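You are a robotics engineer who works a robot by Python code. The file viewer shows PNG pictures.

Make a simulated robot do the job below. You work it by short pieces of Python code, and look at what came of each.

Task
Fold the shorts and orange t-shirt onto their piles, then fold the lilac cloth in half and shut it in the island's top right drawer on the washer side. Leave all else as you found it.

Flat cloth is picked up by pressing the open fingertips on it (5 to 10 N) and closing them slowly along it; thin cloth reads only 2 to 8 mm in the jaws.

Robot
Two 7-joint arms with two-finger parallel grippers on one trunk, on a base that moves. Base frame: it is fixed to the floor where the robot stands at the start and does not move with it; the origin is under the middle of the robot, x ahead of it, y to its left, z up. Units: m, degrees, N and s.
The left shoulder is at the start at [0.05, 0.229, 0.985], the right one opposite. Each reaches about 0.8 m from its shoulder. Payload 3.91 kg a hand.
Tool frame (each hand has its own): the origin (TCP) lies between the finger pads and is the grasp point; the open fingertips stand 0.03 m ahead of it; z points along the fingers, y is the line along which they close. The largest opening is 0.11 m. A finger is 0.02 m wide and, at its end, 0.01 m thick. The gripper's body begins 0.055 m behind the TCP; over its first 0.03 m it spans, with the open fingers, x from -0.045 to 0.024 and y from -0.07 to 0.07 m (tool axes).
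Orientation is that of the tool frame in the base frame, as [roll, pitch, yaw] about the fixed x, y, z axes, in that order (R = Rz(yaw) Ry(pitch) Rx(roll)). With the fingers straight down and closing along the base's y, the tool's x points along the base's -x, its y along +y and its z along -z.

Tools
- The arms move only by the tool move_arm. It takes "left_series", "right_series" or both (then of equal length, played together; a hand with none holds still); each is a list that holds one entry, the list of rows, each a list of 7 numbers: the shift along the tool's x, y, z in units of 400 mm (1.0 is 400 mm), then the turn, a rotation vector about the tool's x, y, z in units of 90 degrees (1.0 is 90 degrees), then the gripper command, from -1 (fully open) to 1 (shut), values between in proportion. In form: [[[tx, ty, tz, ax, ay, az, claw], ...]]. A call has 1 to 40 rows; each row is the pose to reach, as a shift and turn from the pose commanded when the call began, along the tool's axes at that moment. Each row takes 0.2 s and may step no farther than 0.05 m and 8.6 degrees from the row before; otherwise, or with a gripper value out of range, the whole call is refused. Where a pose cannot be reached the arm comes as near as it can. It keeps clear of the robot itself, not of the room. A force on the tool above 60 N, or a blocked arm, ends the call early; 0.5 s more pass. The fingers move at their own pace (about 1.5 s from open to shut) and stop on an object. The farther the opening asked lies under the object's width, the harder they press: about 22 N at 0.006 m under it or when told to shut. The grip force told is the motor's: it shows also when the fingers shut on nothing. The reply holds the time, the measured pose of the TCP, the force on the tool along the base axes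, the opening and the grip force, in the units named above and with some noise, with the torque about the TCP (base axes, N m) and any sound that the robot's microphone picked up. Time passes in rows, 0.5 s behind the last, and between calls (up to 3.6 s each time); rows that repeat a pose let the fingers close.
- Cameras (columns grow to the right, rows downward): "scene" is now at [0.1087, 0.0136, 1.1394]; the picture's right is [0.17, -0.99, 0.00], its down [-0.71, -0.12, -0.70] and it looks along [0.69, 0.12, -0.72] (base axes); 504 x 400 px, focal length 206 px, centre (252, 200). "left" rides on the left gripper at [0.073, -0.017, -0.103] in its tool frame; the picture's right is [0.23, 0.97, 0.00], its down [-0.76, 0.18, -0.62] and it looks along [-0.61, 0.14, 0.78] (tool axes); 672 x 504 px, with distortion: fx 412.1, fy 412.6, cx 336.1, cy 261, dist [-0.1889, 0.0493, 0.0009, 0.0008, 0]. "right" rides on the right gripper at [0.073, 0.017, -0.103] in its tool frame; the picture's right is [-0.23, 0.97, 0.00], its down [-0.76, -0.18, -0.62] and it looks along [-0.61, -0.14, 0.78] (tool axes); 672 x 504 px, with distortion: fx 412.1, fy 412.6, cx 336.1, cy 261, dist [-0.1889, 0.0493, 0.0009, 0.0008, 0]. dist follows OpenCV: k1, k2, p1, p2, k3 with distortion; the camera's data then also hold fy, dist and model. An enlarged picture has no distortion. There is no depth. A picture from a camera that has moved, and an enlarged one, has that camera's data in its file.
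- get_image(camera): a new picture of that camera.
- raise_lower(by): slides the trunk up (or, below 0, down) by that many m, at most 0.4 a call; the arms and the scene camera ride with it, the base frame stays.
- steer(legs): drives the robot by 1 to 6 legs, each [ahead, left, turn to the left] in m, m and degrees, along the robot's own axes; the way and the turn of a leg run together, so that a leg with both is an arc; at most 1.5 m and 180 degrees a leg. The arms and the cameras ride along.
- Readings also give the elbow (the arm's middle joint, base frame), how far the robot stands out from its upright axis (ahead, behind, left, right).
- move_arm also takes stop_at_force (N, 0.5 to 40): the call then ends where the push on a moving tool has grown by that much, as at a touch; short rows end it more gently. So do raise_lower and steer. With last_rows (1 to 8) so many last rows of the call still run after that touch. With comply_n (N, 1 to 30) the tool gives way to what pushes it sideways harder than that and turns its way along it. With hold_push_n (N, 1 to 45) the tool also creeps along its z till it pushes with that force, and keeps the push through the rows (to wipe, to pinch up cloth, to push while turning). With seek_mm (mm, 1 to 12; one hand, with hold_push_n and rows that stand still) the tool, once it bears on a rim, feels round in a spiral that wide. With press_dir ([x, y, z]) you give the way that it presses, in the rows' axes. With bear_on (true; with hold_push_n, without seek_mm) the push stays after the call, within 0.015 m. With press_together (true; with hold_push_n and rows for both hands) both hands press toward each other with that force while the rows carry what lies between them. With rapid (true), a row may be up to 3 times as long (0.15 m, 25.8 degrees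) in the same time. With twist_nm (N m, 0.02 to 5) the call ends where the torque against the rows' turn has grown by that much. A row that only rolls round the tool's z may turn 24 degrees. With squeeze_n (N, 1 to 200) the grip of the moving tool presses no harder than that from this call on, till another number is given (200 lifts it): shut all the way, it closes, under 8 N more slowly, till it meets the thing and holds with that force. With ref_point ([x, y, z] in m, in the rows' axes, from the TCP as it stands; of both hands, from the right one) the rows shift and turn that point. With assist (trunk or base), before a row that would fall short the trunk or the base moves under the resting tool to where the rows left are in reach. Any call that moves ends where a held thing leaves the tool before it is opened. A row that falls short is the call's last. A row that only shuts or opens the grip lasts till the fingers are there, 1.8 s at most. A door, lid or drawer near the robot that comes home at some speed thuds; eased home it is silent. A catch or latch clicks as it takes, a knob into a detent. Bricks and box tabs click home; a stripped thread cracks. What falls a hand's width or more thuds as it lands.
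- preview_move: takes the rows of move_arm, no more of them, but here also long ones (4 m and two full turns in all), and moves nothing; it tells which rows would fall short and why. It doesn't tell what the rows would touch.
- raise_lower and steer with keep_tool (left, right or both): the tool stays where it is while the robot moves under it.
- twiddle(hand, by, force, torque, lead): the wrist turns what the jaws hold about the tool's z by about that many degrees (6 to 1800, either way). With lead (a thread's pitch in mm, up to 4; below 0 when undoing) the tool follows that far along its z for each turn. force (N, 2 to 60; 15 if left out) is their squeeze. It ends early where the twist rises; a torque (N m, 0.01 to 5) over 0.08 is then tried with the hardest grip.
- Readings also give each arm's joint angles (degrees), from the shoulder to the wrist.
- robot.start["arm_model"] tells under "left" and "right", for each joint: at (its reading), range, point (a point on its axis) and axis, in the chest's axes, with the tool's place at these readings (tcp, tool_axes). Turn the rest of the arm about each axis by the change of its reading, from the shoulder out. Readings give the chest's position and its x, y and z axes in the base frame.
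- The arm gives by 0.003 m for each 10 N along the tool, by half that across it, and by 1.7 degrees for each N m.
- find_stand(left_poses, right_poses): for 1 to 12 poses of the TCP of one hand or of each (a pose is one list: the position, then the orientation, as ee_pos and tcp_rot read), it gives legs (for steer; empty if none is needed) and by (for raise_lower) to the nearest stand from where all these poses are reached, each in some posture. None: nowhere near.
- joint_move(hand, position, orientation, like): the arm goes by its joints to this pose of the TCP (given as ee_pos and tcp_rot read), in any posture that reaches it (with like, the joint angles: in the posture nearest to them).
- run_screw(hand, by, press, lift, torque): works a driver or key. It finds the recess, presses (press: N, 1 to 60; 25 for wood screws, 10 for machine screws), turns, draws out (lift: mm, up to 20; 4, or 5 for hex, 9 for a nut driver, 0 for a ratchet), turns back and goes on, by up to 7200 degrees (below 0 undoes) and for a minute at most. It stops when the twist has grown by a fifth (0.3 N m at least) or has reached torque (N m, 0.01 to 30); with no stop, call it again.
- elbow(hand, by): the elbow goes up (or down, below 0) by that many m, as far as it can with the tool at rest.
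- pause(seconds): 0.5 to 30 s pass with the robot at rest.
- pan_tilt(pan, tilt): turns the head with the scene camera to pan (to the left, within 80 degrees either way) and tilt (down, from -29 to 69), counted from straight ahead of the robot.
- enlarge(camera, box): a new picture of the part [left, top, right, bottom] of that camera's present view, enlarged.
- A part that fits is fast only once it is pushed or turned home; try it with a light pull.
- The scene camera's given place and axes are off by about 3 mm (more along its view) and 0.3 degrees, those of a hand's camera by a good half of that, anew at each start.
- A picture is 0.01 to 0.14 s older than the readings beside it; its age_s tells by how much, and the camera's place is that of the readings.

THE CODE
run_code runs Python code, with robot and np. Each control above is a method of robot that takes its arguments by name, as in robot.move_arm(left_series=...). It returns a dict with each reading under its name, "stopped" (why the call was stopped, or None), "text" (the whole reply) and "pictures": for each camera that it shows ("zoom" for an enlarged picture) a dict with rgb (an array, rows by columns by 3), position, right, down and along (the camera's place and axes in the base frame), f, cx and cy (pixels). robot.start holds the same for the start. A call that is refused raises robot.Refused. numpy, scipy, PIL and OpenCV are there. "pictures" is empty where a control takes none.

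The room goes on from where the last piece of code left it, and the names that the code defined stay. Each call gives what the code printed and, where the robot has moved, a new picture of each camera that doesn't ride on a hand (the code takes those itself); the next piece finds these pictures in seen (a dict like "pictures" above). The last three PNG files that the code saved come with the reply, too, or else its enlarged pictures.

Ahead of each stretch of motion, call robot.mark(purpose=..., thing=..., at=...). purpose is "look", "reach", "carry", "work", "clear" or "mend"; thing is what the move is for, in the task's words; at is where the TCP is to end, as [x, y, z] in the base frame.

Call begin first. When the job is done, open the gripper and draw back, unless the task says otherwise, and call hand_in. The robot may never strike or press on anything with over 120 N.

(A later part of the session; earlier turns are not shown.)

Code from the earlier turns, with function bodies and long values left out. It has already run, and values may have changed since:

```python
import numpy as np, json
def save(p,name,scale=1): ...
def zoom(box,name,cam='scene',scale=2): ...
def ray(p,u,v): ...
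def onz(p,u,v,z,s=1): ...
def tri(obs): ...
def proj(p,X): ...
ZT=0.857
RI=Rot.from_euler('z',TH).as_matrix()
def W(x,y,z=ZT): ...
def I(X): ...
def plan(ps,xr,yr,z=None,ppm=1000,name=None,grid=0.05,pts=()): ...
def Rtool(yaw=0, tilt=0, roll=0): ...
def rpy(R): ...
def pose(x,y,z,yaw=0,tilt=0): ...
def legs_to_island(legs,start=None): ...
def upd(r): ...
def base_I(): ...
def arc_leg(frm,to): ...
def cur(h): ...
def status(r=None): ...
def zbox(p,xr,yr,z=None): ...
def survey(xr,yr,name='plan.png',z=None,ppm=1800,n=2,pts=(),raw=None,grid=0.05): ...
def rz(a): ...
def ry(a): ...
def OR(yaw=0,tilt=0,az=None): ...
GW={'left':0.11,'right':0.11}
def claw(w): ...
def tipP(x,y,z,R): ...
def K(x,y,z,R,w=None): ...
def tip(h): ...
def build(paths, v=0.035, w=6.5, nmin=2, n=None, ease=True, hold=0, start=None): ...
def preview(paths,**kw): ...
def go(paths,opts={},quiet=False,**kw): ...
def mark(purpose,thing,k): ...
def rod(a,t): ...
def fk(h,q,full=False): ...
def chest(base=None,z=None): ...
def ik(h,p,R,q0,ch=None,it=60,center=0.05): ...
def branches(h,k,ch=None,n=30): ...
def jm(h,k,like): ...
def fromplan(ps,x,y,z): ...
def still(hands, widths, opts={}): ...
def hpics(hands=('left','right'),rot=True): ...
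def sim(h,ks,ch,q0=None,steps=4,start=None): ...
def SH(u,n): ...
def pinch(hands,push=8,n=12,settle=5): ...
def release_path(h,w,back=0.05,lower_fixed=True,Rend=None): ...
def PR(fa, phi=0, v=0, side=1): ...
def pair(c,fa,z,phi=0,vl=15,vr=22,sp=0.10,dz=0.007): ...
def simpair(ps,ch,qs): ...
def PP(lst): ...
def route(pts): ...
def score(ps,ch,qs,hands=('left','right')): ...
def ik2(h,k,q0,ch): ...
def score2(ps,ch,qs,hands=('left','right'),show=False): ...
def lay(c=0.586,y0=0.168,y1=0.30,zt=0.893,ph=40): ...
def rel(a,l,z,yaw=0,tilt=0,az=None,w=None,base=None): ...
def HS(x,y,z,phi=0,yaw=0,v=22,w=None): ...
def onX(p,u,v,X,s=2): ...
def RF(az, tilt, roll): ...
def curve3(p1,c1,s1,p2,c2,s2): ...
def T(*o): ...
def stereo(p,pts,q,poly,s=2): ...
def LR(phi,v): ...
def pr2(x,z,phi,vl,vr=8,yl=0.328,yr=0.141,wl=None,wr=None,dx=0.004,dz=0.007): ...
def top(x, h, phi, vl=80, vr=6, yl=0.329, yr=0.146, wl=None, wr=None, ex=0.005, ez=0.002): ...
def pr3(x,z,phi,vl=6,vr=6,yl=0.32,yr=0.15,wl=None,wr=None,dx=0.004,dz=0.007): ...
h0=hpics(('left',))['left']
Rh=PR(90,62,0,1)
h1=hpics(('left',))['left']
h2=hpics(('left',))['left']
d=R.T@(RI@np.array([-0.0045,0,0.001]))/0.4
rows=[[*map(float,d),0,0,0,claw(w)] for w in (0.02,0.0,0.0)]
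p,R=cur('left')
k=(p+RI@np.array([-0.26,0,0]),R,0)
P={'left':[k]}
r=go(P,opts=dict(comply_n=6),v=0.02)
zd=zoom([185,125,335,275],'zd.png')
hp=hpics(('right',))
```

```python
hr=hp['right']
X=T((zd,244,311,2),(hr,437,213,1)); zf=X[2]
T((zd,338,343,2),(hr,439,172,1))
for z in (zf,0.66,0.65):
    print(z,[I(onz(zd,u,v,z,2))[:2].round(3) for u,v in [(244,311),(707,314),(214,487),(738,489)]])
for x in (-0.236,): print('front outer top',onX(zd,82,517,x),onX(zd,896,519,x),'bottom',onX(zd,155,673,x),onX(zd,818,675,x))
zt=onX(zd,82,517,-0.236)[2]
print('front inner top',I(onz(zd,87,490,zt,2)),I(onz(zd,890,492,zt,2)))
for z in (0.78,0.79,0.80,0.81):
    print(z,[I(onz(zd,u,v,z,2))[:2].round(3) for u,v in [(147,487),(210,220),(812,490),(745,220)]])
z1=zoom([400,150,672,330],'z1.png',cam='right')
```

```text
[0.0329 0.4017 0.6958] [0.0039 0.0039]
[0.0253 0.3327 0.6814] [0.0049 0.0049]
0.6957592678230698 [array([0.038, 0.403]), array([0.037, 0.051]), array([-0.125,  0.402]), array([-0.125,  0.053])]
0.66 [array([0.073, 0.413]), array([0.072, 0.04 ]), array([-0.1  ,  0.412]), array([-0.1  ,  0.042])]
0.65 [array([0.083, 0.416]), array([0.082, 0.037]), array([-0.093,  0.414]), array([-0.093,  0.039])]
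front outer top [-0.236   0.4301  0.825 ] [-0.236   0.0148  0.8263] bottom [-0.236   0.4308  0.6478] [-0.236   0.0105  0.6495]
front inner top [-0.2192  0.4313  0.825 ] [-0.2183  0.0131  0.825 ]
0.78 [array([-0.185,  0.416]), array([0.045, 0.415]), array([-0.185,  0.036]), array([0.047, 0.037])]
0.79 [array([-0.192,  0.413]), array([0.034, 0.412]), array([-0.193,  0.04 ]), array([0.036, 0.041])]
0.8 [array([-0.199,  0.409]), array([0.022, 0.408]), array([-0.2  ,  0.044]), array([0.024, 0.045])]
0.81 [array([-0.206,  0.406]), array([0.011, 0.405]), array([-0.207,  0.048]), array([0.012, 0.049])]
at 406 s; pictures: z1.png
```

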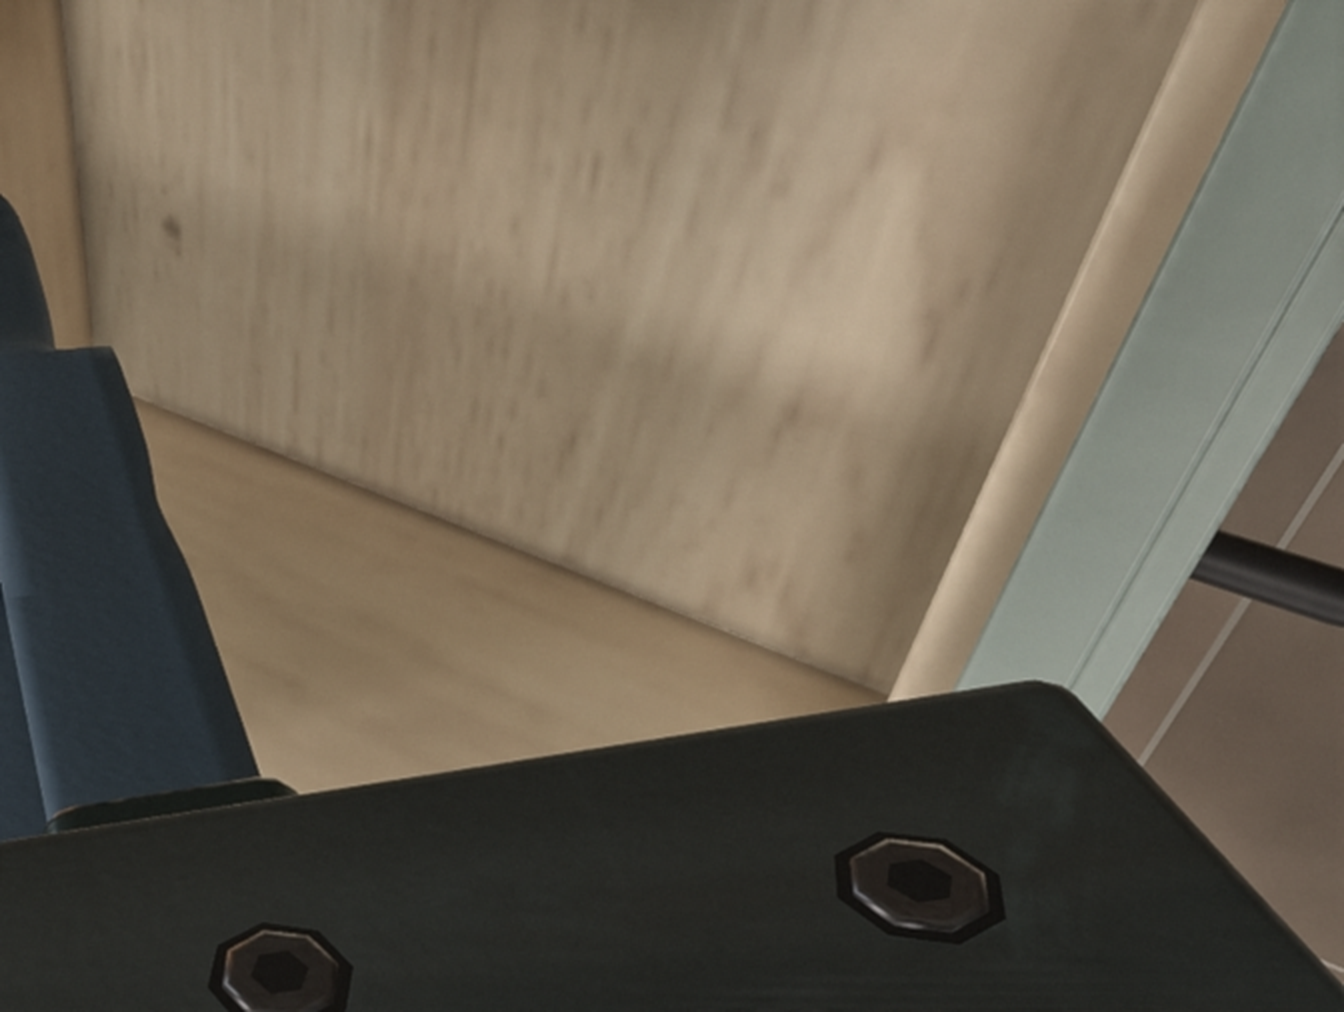

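```python
ps=survey((-0.05,0.15),(0.08,0.39),z=ZT+0.003,ppm=3600,n=1,grid=0.02)
zh=zoom([300,95,420,200],'zh.png')
p,R=cur('right')
import cv2
from PIL import Image
im=np.array(Image.open('zh.png').convert('RGB'))
for z in (0,0.085,0.115,0.145,0.175,0.205,0.235,0.265):
    for x,y in [(0,0),(-0.045,0),(0.024,0.07),(0.024,-0.07),(-0.024,0.07),(-0.024,-0.07)]:
        u,v=proj(zh,p+R@np.array([x,y,0.03-z]))[0]*2
        cv2.circle(im,(int(u),int(v)),4,(255,0,0) if y==0 else (255,255,0),-1)
Image.fromarray(im).save('zh.png')
```

```text
at 406 s; pictures: plan.png, zh.png
```

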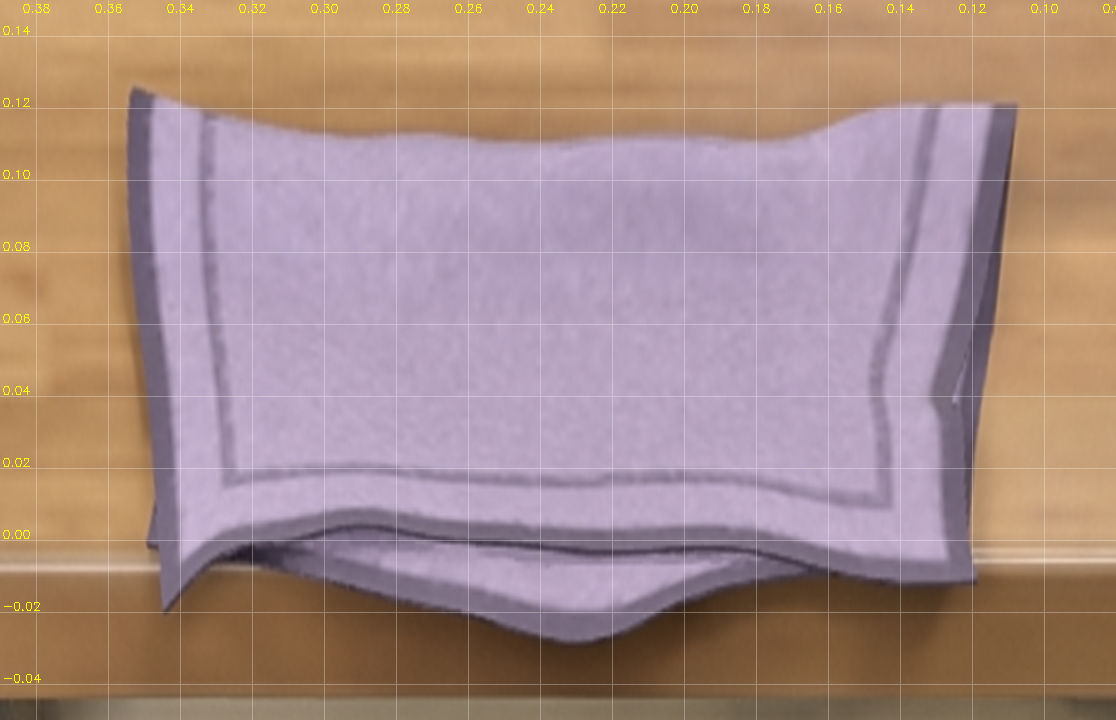

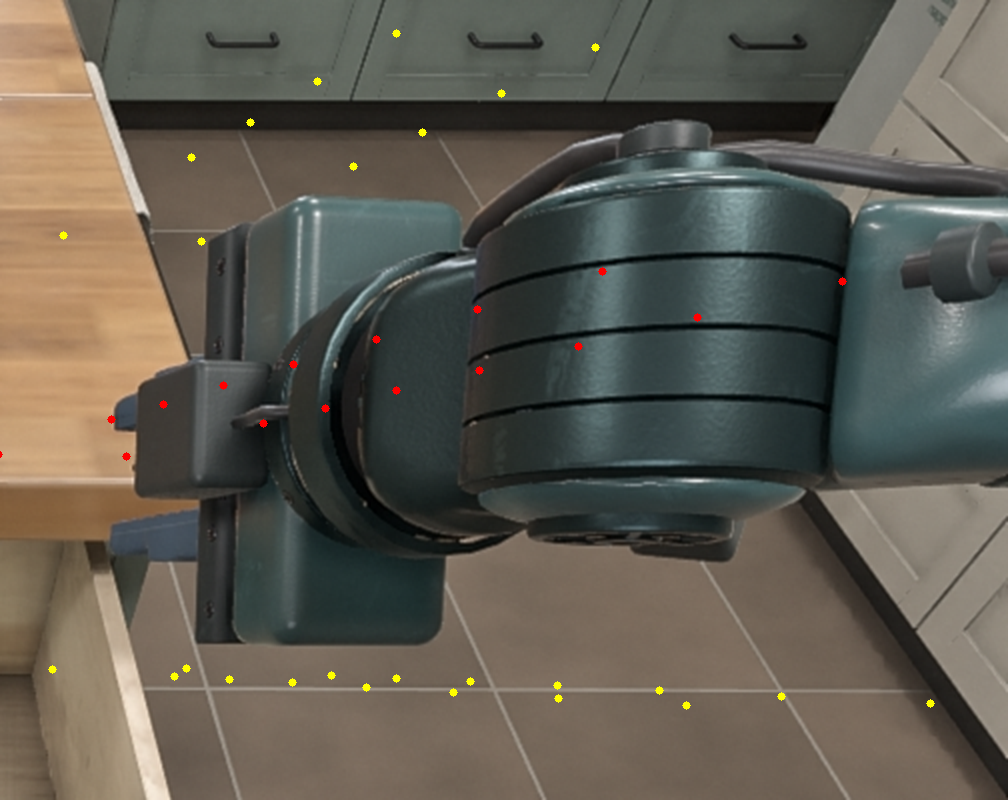

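```python
p,R=cur('left')
def PK(x,z,phi,w,yl=0.313,yr=0.160,vl=2,vr=2,dxl=-0.002,dxr=0.003,dzl=0.001,dzr=0.008,wl=None):
    # x,z: fingertip centre, z above the counter top
    return K(x+dxl,yl,ZT+z+dzl,PR(90,phi,vl,1),w),K(x+dxr,yr,ZT+z+dzr,PR(-90,phi,vr,-1),w)
kr=cur('right')
pre=PK(-0.045,0.0,65,0.066)
Pl=[(p+RI@np.array([0.0,0,0]),R,0.0),(p+RI@np.array([-0.004,0,0.0]),R,0.02),K(-0.285,0.226,0.74,Rh,0.024),K(-0.295,0.25,0.82,Rh,0.03),K(-0.25,0.29,0.895,Rh,0.04),K(-0.14,0.313,0.895,Rh,0.055),pre[0]]
kk=(kr[0],kr[1],0.03)
Pr=[kk,kk,kk,kk,K(-0.12,0.11,0.945,PR(-90,52,7,-1),0.04),K(-0.10,0.15,0.90,PR(-90,60,4,-1),0.055),pre[1]]
# first take the 10 mm of pull out of the arm
d=R.T@(RI@np.array([0.011,0,0.0]))/0.4
mark('clear','let go of the drawer handle',pre[0])
r=upd(robot.move_arm(left_series=[[[*map(float,d),0,0,0,claw(0.0)],[*map(float,d),0,0,0,claw(0.019)]]])); GW['left']=0.019; status(r)
P={'left':Pl[2:],'right':Pr[2:]}
r=preview(P)
```

```text
t 406.6 base [-0.658  0.234  0.2  ] chest z 1.1462 stands [0.54, 0.3, 0.33, 0.52]
left [-0.2759  0.2235  0.7305] z [ 0.88  0.01 -0.47] x [-0.02  1.   -0.01] F [0.4 0.3 0.5] w 0.0187 gf 0.0 q [32.8, 12.9, -97.0, 96.0, -30.1, -87.9, 10.1] elb [-0.44  0.51  0.89]
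right [-0.1504  0.0838  0.9894] z [ 0.71  0.17 -0.68] x [ 0.13 -0.98 -0.12] F [ 0.4 -0.7  0.2] w 0.029 gf 0.0 q [105.7, 49.6, -113.6, 123.2, 44.5, -56.3, -2.0] elb [-0.4  -0.22  1.2 ]
15 rows; every row is in reach
at 407 s; pictures: scene
```

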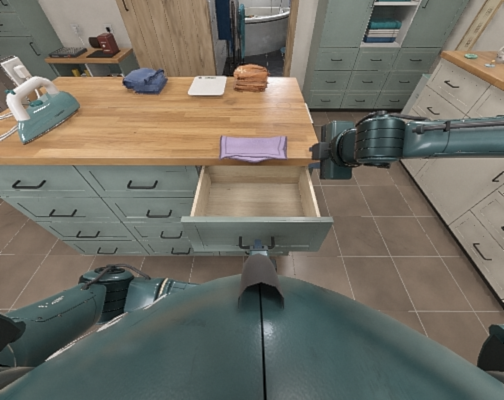

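```python
Pl[2]=K(-0.29,0.226,0.738,Rh,0.022)
P={'left':Pl[2:],'right':Pr[2:]}
mark('reach','open edge of the folded lilac cloth',pre[0])
r=go(P)
hp=hpics(); zd=zoom([175,105,345,240],'zd.png')
```

```text
t 411.3 base [-0.658  0.234  0.2  ] chest z 1.147 stands [0.63, 0.3, 0.42, 0.4]
left [-0.0741  0.3141  0.8713] z [ 0.91 -0.04 -0.42] x [ 0.03  1.   -0.02] F [0.4 0.1 0.4] w 0.0671 gf 0.1 q [51.8, 27.2, -77.4, 96.8, -7.4, -65.4, -8.5] elb [-0.38  0.59  0.97]
right [-0.0701  0.1593  0.8787] z [ 0.91  0.03 -0.42] x [ 0.03 -1.   -0.01] F [-0.1 -0.2  0.8] w 0.066 gf 0.0 q [83.3, 23.3, -116.7, 96.7, 6.1, -66.6, 22.4] elb [-0.32 -0.1   1.1 ]
at 411 s; pictures: scene, left.png, right.png, zd.png
```

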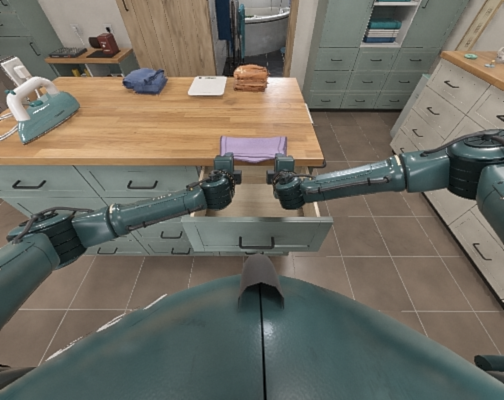

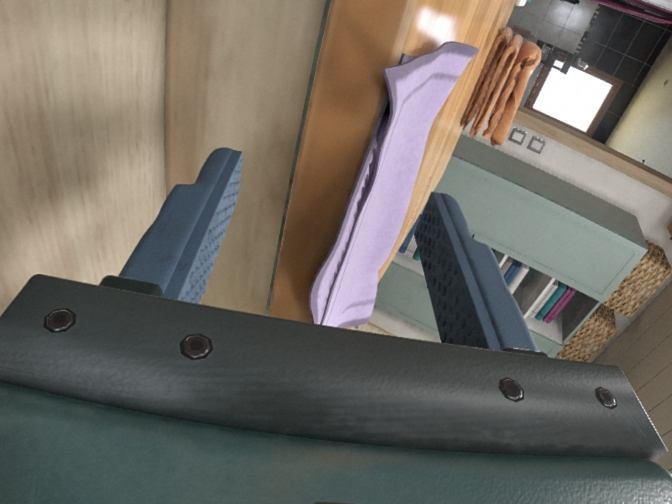

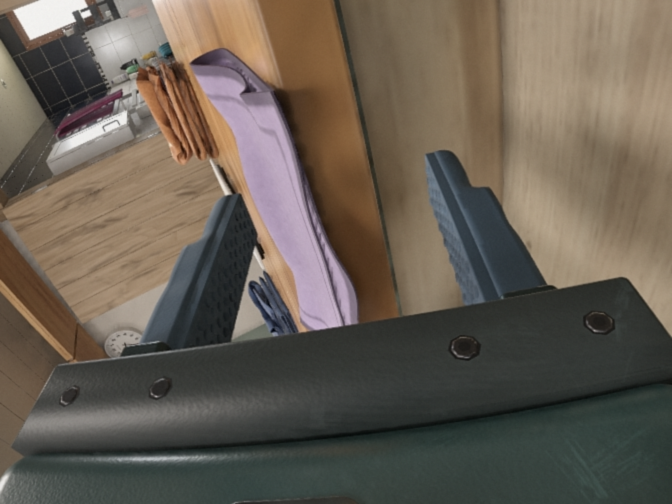

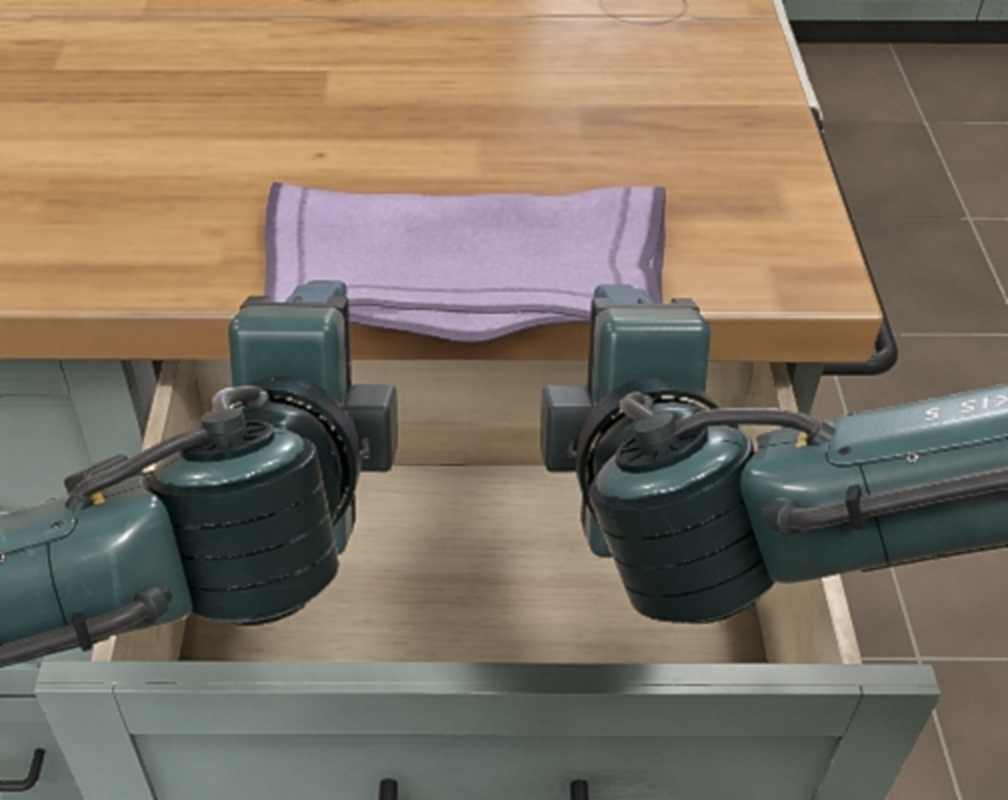

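```python
zl=zoom([300,0,500,200],'zl.png',cam='left'); zr=zoom([180,0,380,200],'zr.png',cam='right')
hl,hr3=hp['left'],hp['right']
for n,p,pts in [('L',hl,[(331,10),(290,200),(410,5),(403,30)]),('R',hr3,[(337,10),(383,220),(258,5),(268,50)])]:
    print(n,I(p['position']).round(3))
    for uv in pts: print(uv,[onX(p,*uv,x,1)[1:].round(4) for x in(-0.006,0,0.006)])
print('A'); T((hl,384,70,1),(ps[1],*proj(ps[1],W(-0.020,0.3445,ZT+0.003))[0],1))
print('C'); T((hr3,272,92,1),(ps[1],*proj(ps[1],W(-0.0115,0.119,ZT+0.003))[0],1))
print('floor line'); 
for z in (0.66,0.67,0.68,0.69): print(z,I(onz(hl,165,100,z)).round(3),I(onz(hr3,501,100,z)).round(3),I(onz(zd,480,464,z,2)).round(3))
```

```text
L [-0.172  0.391  0.898]
(331, 10) [array([0.3666, 0.8224]), array([0.3657, 0.8197]), array([0.3648, 0.8169])]
(290, 200) [array([0.2722, 0.8218]), array([0.2679, 0.8191]), array([0.2636, 0.8163])]
(410, 5) [array([0.3773, 0.8534]), array([0.3768, 0.8518]), array([0.3763, 0.8501])]
(403, 30) [array([0.3678, 0.8536]), array([0.3669, 0.852 ]), array([0.3661, 0.8504])]
R [-0.168  0.084  0.905]
(337, 10) [array([0.1056, 0.8331]), array([0.1064, 0.8304]), array([0.1072, 0.8277])]
(383, 220) [array([0.2097, 0.8323]), array([0.2144, 0.8296]), array([0.2191, 0.8269])]
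(258, 5) [array([0.0951, 0.863 ]), array([0.0955, 0.8615]), array([0.096 , 0.8599])]
(268, 50) [array([0.1118, 0.8645]), array([0.1128, 0.863 ]), array([0.1138, 0.8614])]
A
[-0.0049  0.3488  0.8493] [0.0019 0.0019]
C
[-0.0268  0.1221  0.8726] [0.0002 0.0002]
floor line
0.66 [0.069 0.257 0.66 ] [0.088 0.222 0.66 ] [0.075 0.221 0.66 ]
0.67 [0.059 0.262 0.67 ] [0.078 0.216 0.67 ] [0.065 0.221 0.67 ]
0.68 [0.049 0.268 0.68 ] [0.067 0.21  0.68 ] [0.055 0.221 0.68 ]
0.69 [0.038 0.274 0.69 ] [0.057 0.205 0.69 ] [0.045 0.221 0.69 ]
at 411 s; pictures: zl.png, zr.png
```

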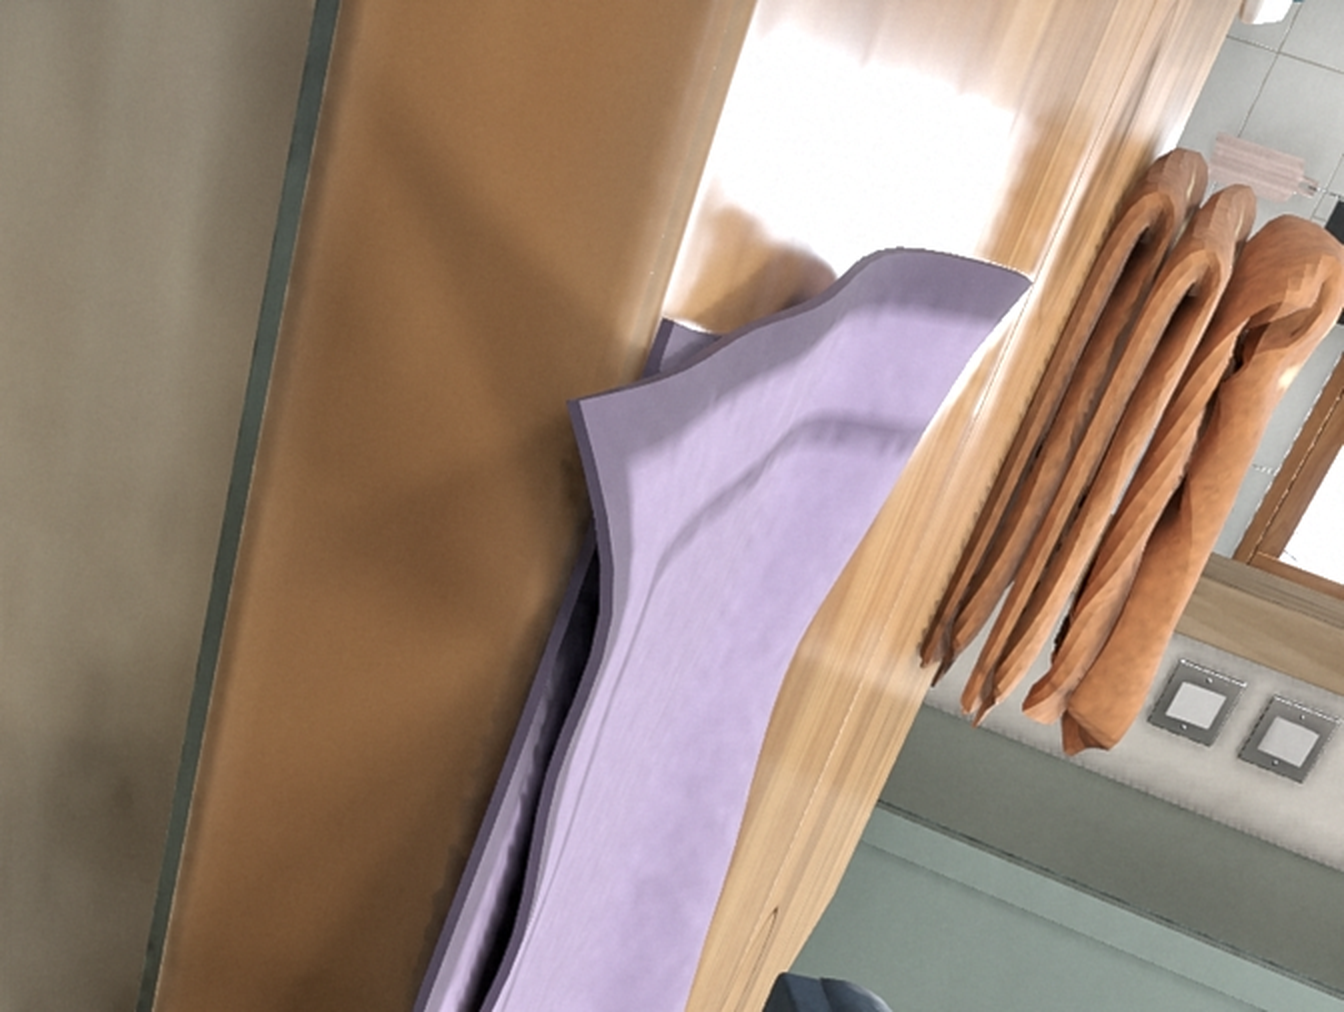

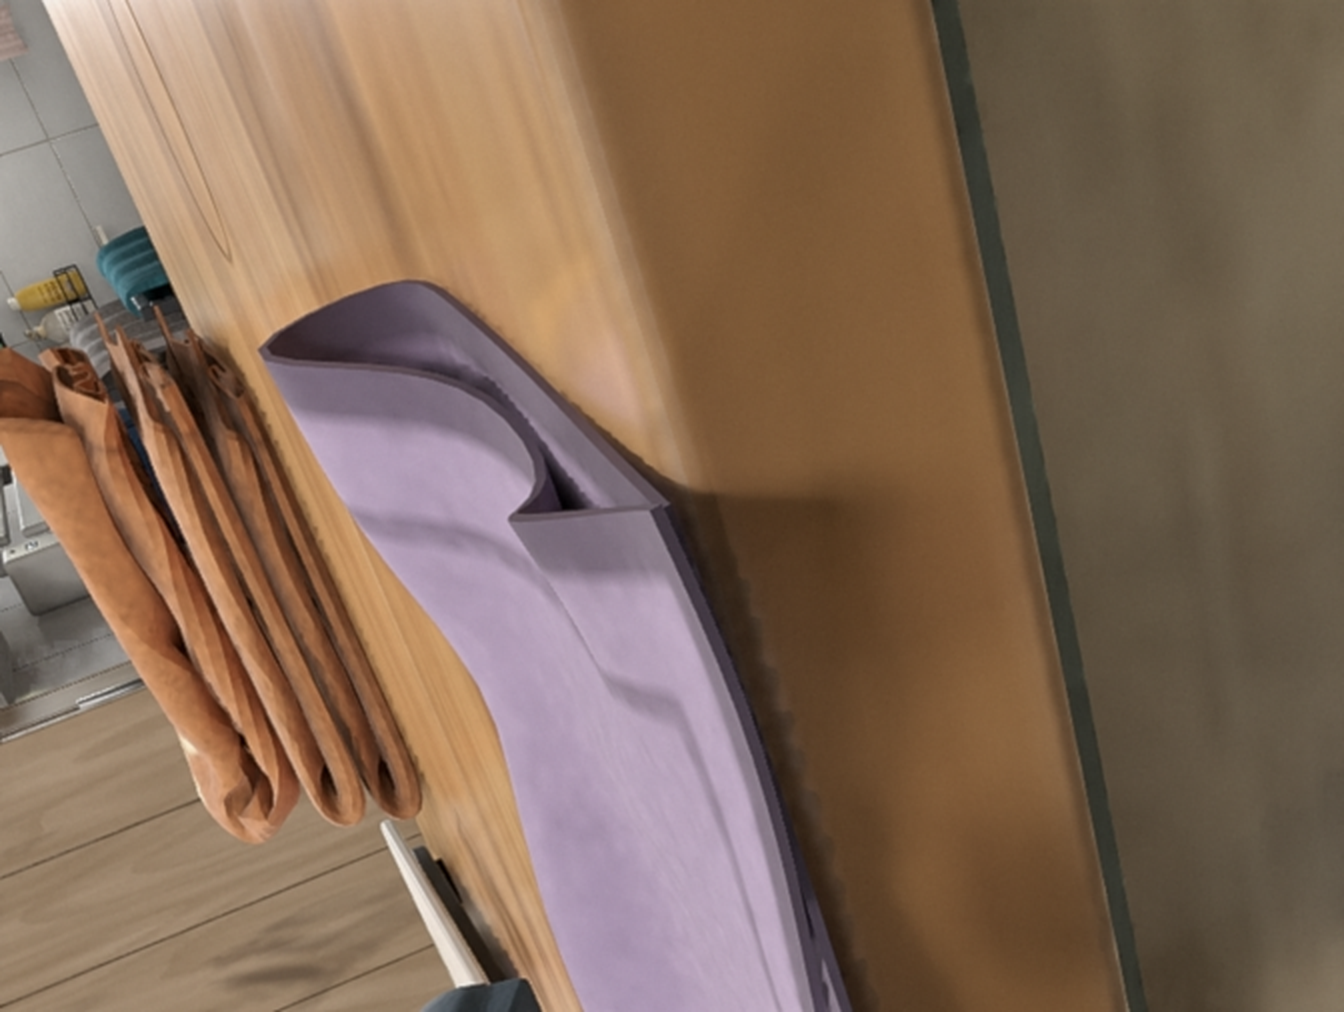

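```python
def PK(x,z,phi,w,yl=0.313,yr=0.160,vl=2,vr=2,dxl=-0.003,dxr=0.002,dzl=-0.003,dzr=0.007):
    return K(x+dxl,yl,ZT+z+dzl,PR(90,phi,vl,1),w),K(x+dxr,yr,ZT+z+dzr,PR(-90,phi,vr,-1),w)
L=[PK(-0.02,-0.008,65,0.066),PK(0.009,-0.015,65,0.066)]
mark('reach','open edge of the folded lilac cloth',L[-1][0])
r=go(PP(L),quiet=True,v=0.02)
r=go(PP([PK(0.009,-0.030,65,0.066)]),opts=dict(stop_at_force=3),n=8,ease=False)
print(tip('left'),tip('right'))
hp=hpics()
```

```text
STOPPED: stopped in row 8 (right hand): the force on the tool changed by as much as was asked; the commanded pose now lies on the row's line, as far along as the tool got
t 414.9 base [-0.658  0.234  0.2  ] chest z 1.1459 stands [0.68, 0.3, 0.39, 0.38]
left [-0.0218  0.3136  0.8393] z [ 0.91 -0.03 -0.42] x [ 0.03  1.   -0.01] F [0.7 0.5 1.7] w 0.0671 gf 0.6 q [52.5, 21.1, -76.8, 79.9, -8.8, -55.0, -7.9] elb [-0.37  0.56  0.97]
right [-0.0158  0.1588  0.8497] z [ 0.91  0.03 -0.42] x [ 0.03 -1.   -0.01] F [ 0.2 -0.3  2.4] w 0.0664 gf 0.7 q [79.9, 18.2, -116.6, 80.0, 5.4, -55.8, 22.4] elb [-0.31 -0.07  1.08]
[0.0054 0.3127 0.8267] [0.0114 0.1599 0.8371]
at 415 s; pictures: scene, left.png, right.png
```

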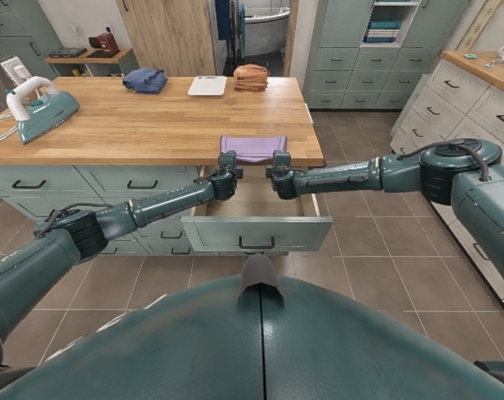

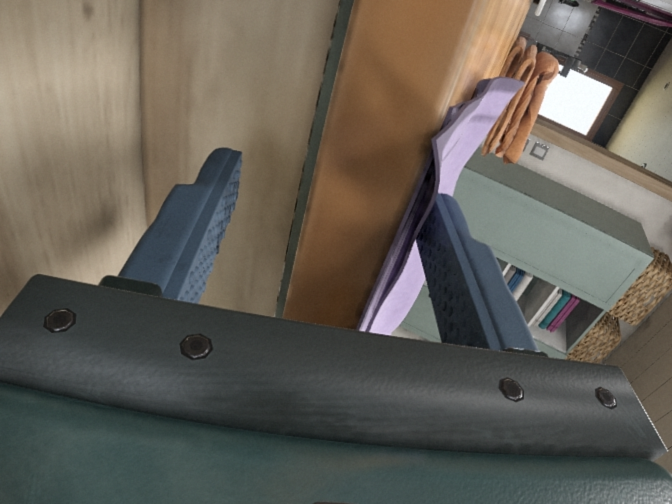

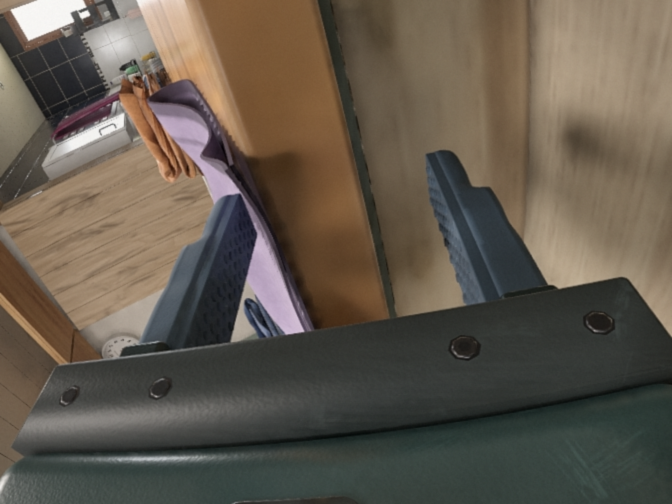

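```python
def sh(h,dx,dz,w=None,dy=0):
    p,R=cur(h); return (p+RI@np.array([dx,dy,dz]),R,w)
P={h:[sh(h,0,-0.0007),sh(h,-0.018,-0.0007)] for h in('left','right')}
mark('work','slide the folded lilac cloth over the edge',P['left'][-1])
r=go(P,v=0.004)
hp=hpics(); zd=zoom([205,120,305,200],'zd.png')
```

```text
t 416.4 base [-0.658  0.234  0.2  ] chest z 1.146 stands [0.67, 0.3, 0.4, 0.39]
left [-0.0391  0.3139  0.8389] z [ 0.91 -0.03 -0.42] x [ 0.03  1.   -0.02] F [1.1 0.7 2.7] w 0.0675 gf 1.3 q [50.8, 22.8, -76.7, 84.4, -10.2, -57.2, -7.0] elb [-0.38  0.57  0.96]
right [-0.0334  0.1595  0.8494] z [ 0.91  0.03 -0.42] x [ 0.03 -1.   -0.01] F [ 1.2 -0.   3. ] w 0.0667 gf 1.7 q [79.6, 19.7, -116.5, 84.4, 4.3, -59.0, 22.9] elb [-0.31 -0.08  1.08]
at 417 s; pictures: scene, left.png, right.png, zd.png
```

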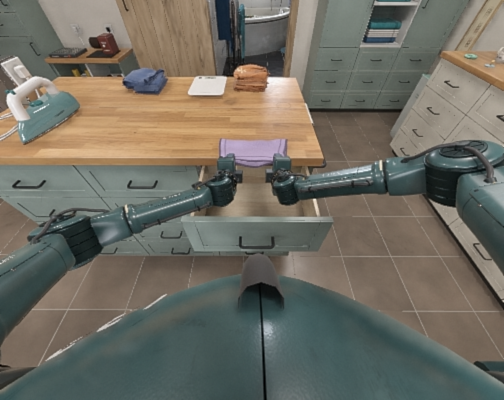

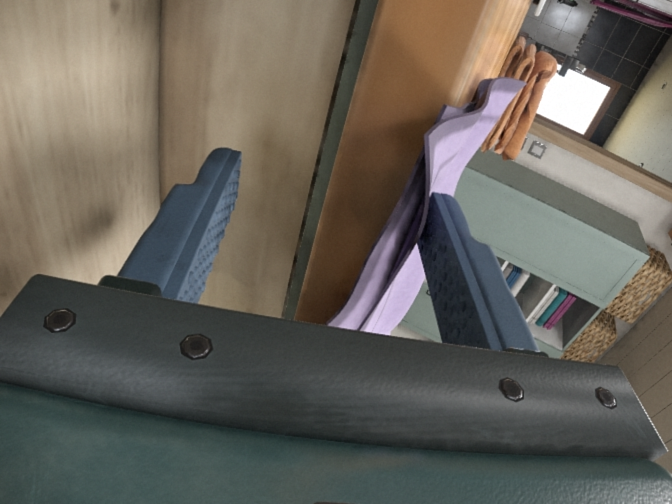

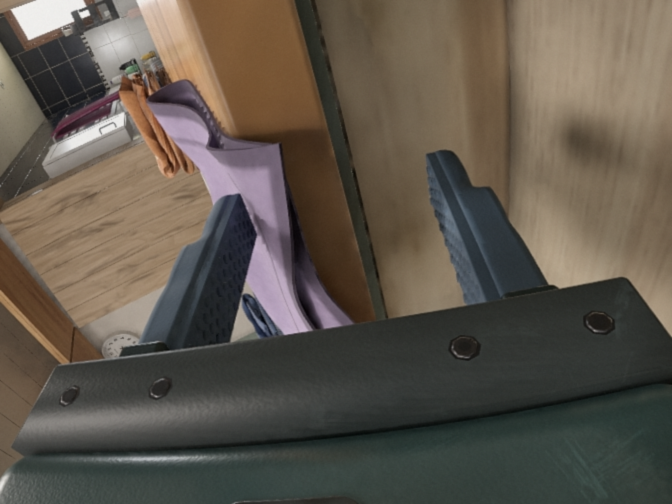

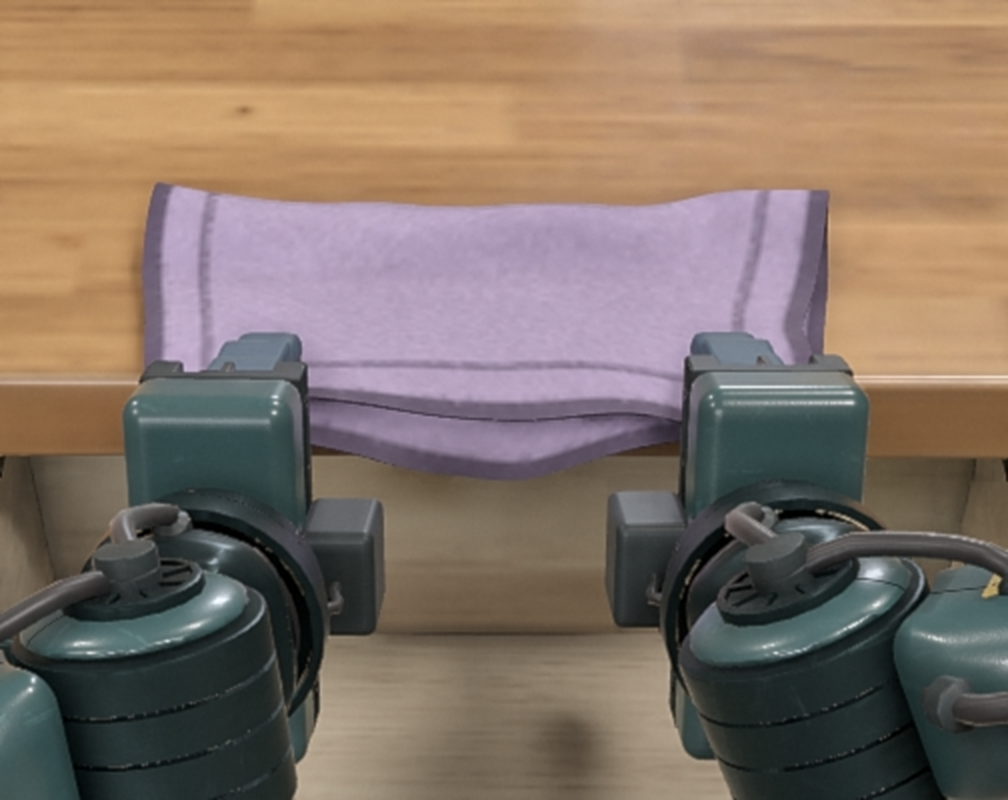

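```python
def edgepts(p,rows,c0,c1):
    # strongest change from dark green strip to orange wood along each row
    im=p['rgb'].astype(float); o=im[...,0]-im[...,2]; out=[]
    for v in rows:
        a=o[v-1:v+2].mean(0); g=np.abs(np.gradient(a))[c0:c1]; i=int(g.argmax()); w=g[max(i-2,0):i+3]
        out.append((c0+max(i-2,0)+(w*np.arange(len(w))).sum()/w.sum(),v))
    return out
for n,pa,pb,ca,cb in [('L',hl,hp['left'],(280,345),(305,385)),('R',hr3,hp['right'],(325,392),(305,375))]:
    A=[];b=[]
    for p,c in ((pa,ca),(pb,cb)):
        e=edgepts(p,(20,60,100,140,180),*c); print(np.round(e,1).tolist())
        for u,v in e:
            o,d=ray(p,u,v); oi=I(o); di=RI.T@d; nrm=np.array([di[2],-di[0]]); nrm/=np.linalg.norm(nrm); A.append(nrm); b.append(nrm@oi[[0,2]])
    print(n,np.linalg.lstsq(np.array(A),np.array(b),rcond=None)[0].round(4))
zl=zoom([340,90,500,330],'zl.png',cam='left'); zr=zoom([190,110,360,330],'zr.png',cam='right')
```

```text
[[326.3, 20.0], [317.5, 60.0], [309.2, 100.0], [301.1, 140.0], [293.1, 180.0]]
[[372.3, 20.0], [361.2, 60.0], [350.8, 100.0], [339.9, 140.0], [329.3, 180.0]]
L [-0.0001  0.8186]
[[337.2, 20.0], [346.7, 60.0], [355.1, 100.0], [363.8, 140.0], [372.1, 180.0]]
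[[315.1, 20.0], [309.8, 60.0], [320.1, 100.0], [330.9, 140.0], [341.1, 180.0]]
R [0.0097 0.8266]
at 417 s; pictures: zl.png, zr.png
```

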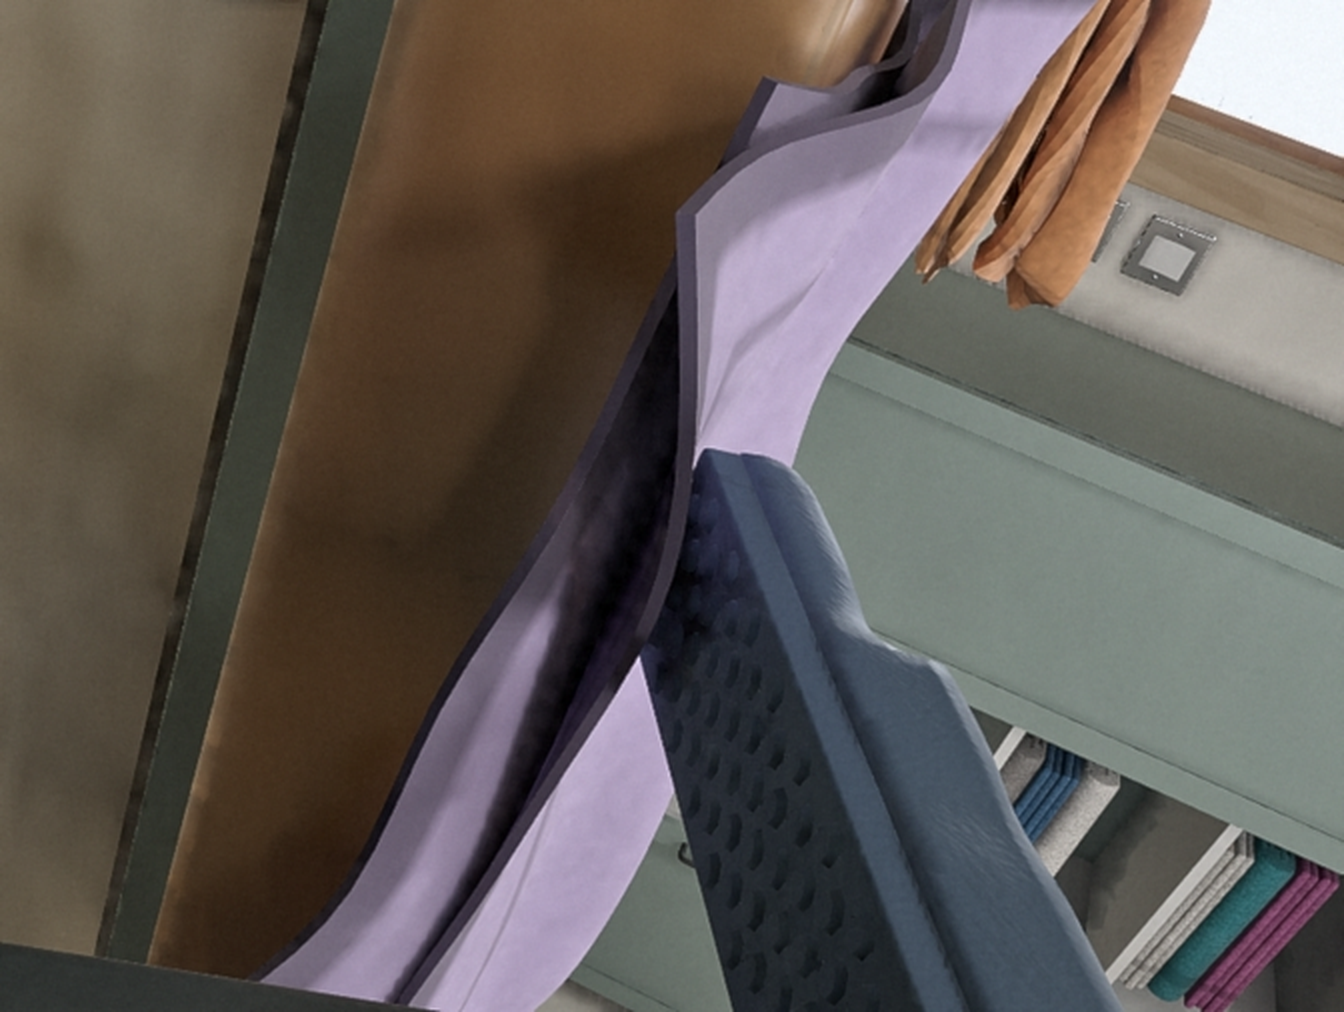

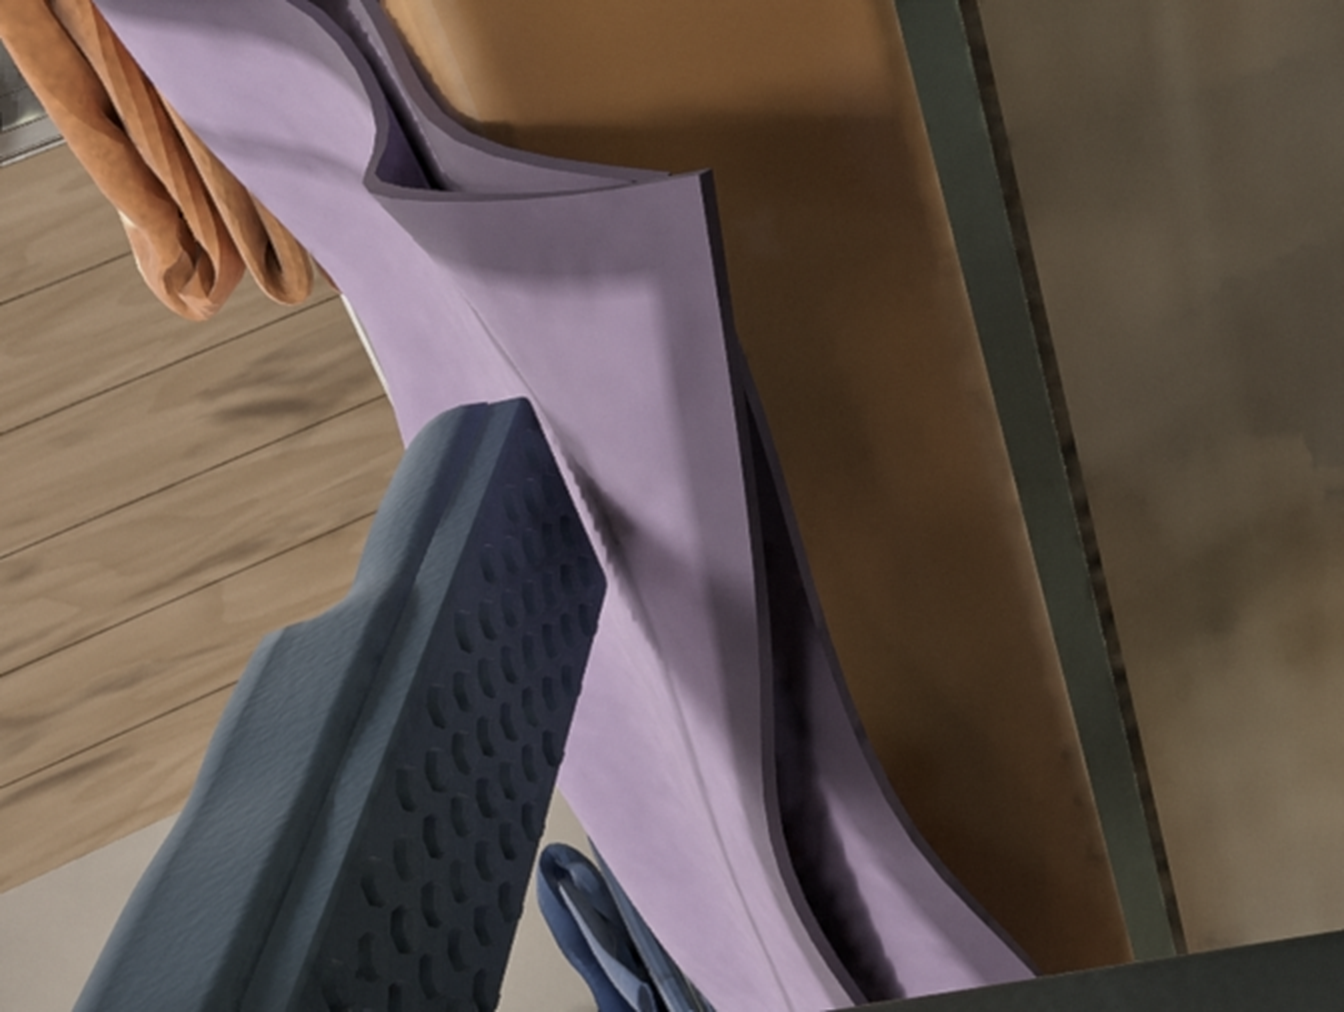

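```python
P={'left':[sh('left',0.0,0.005,0.066),sh('left',0.005,0.0205,0.033),sh('left',0.008,0.034,0.005),sh('left',0.008,0.034,0.0)],
   'right':[sh('right',0.0,0.005,0.066),sh('right',0.005,0.0205,0.033),sh('right',0.0085,0.0335,0.005),sh('right',0.0085,0.0335,0.0)]}
mark('work','grip both layers of the folded lilac cloth',P['left'][-1])
r=go(P,n=11,ease=False,hold=1)
hp=hpics(); zd=zoom([205,120,305,200],'zd.png')
```

```text
t 419.9 base [-0.658  0.234  0.2  ] chest z 1.146 stands [0.66, 0.3, 0.4, 0.39]
left [-0.0313  0.3145  0.8734] z [ 0.91 -0.03 -0.42] x [ 0.03  1.   -0.02] F [0.9 0.5 2.4] w 0.0029 gf 22.7 q [53.8, 23.5, -75.1, 87.0, -5.5, -59.5, -10.9] elb [-0.37  0.57  0.98]
right [-0.0237  0.1595  0.8837] z [ 0.91  0.03 -0.41] x [ 0.03 -1.   -0.01] F [ 0.7 -0.2  3.6] w 0.0029 gf 22.0 q [83.1, 20.6, -114.7, 86.1, 8.4, -59.3, 19.2] elb [-0.31 -0.09  1.1 ]
at 420 s; pictures: scene, left.png, right.png, zd.png
```

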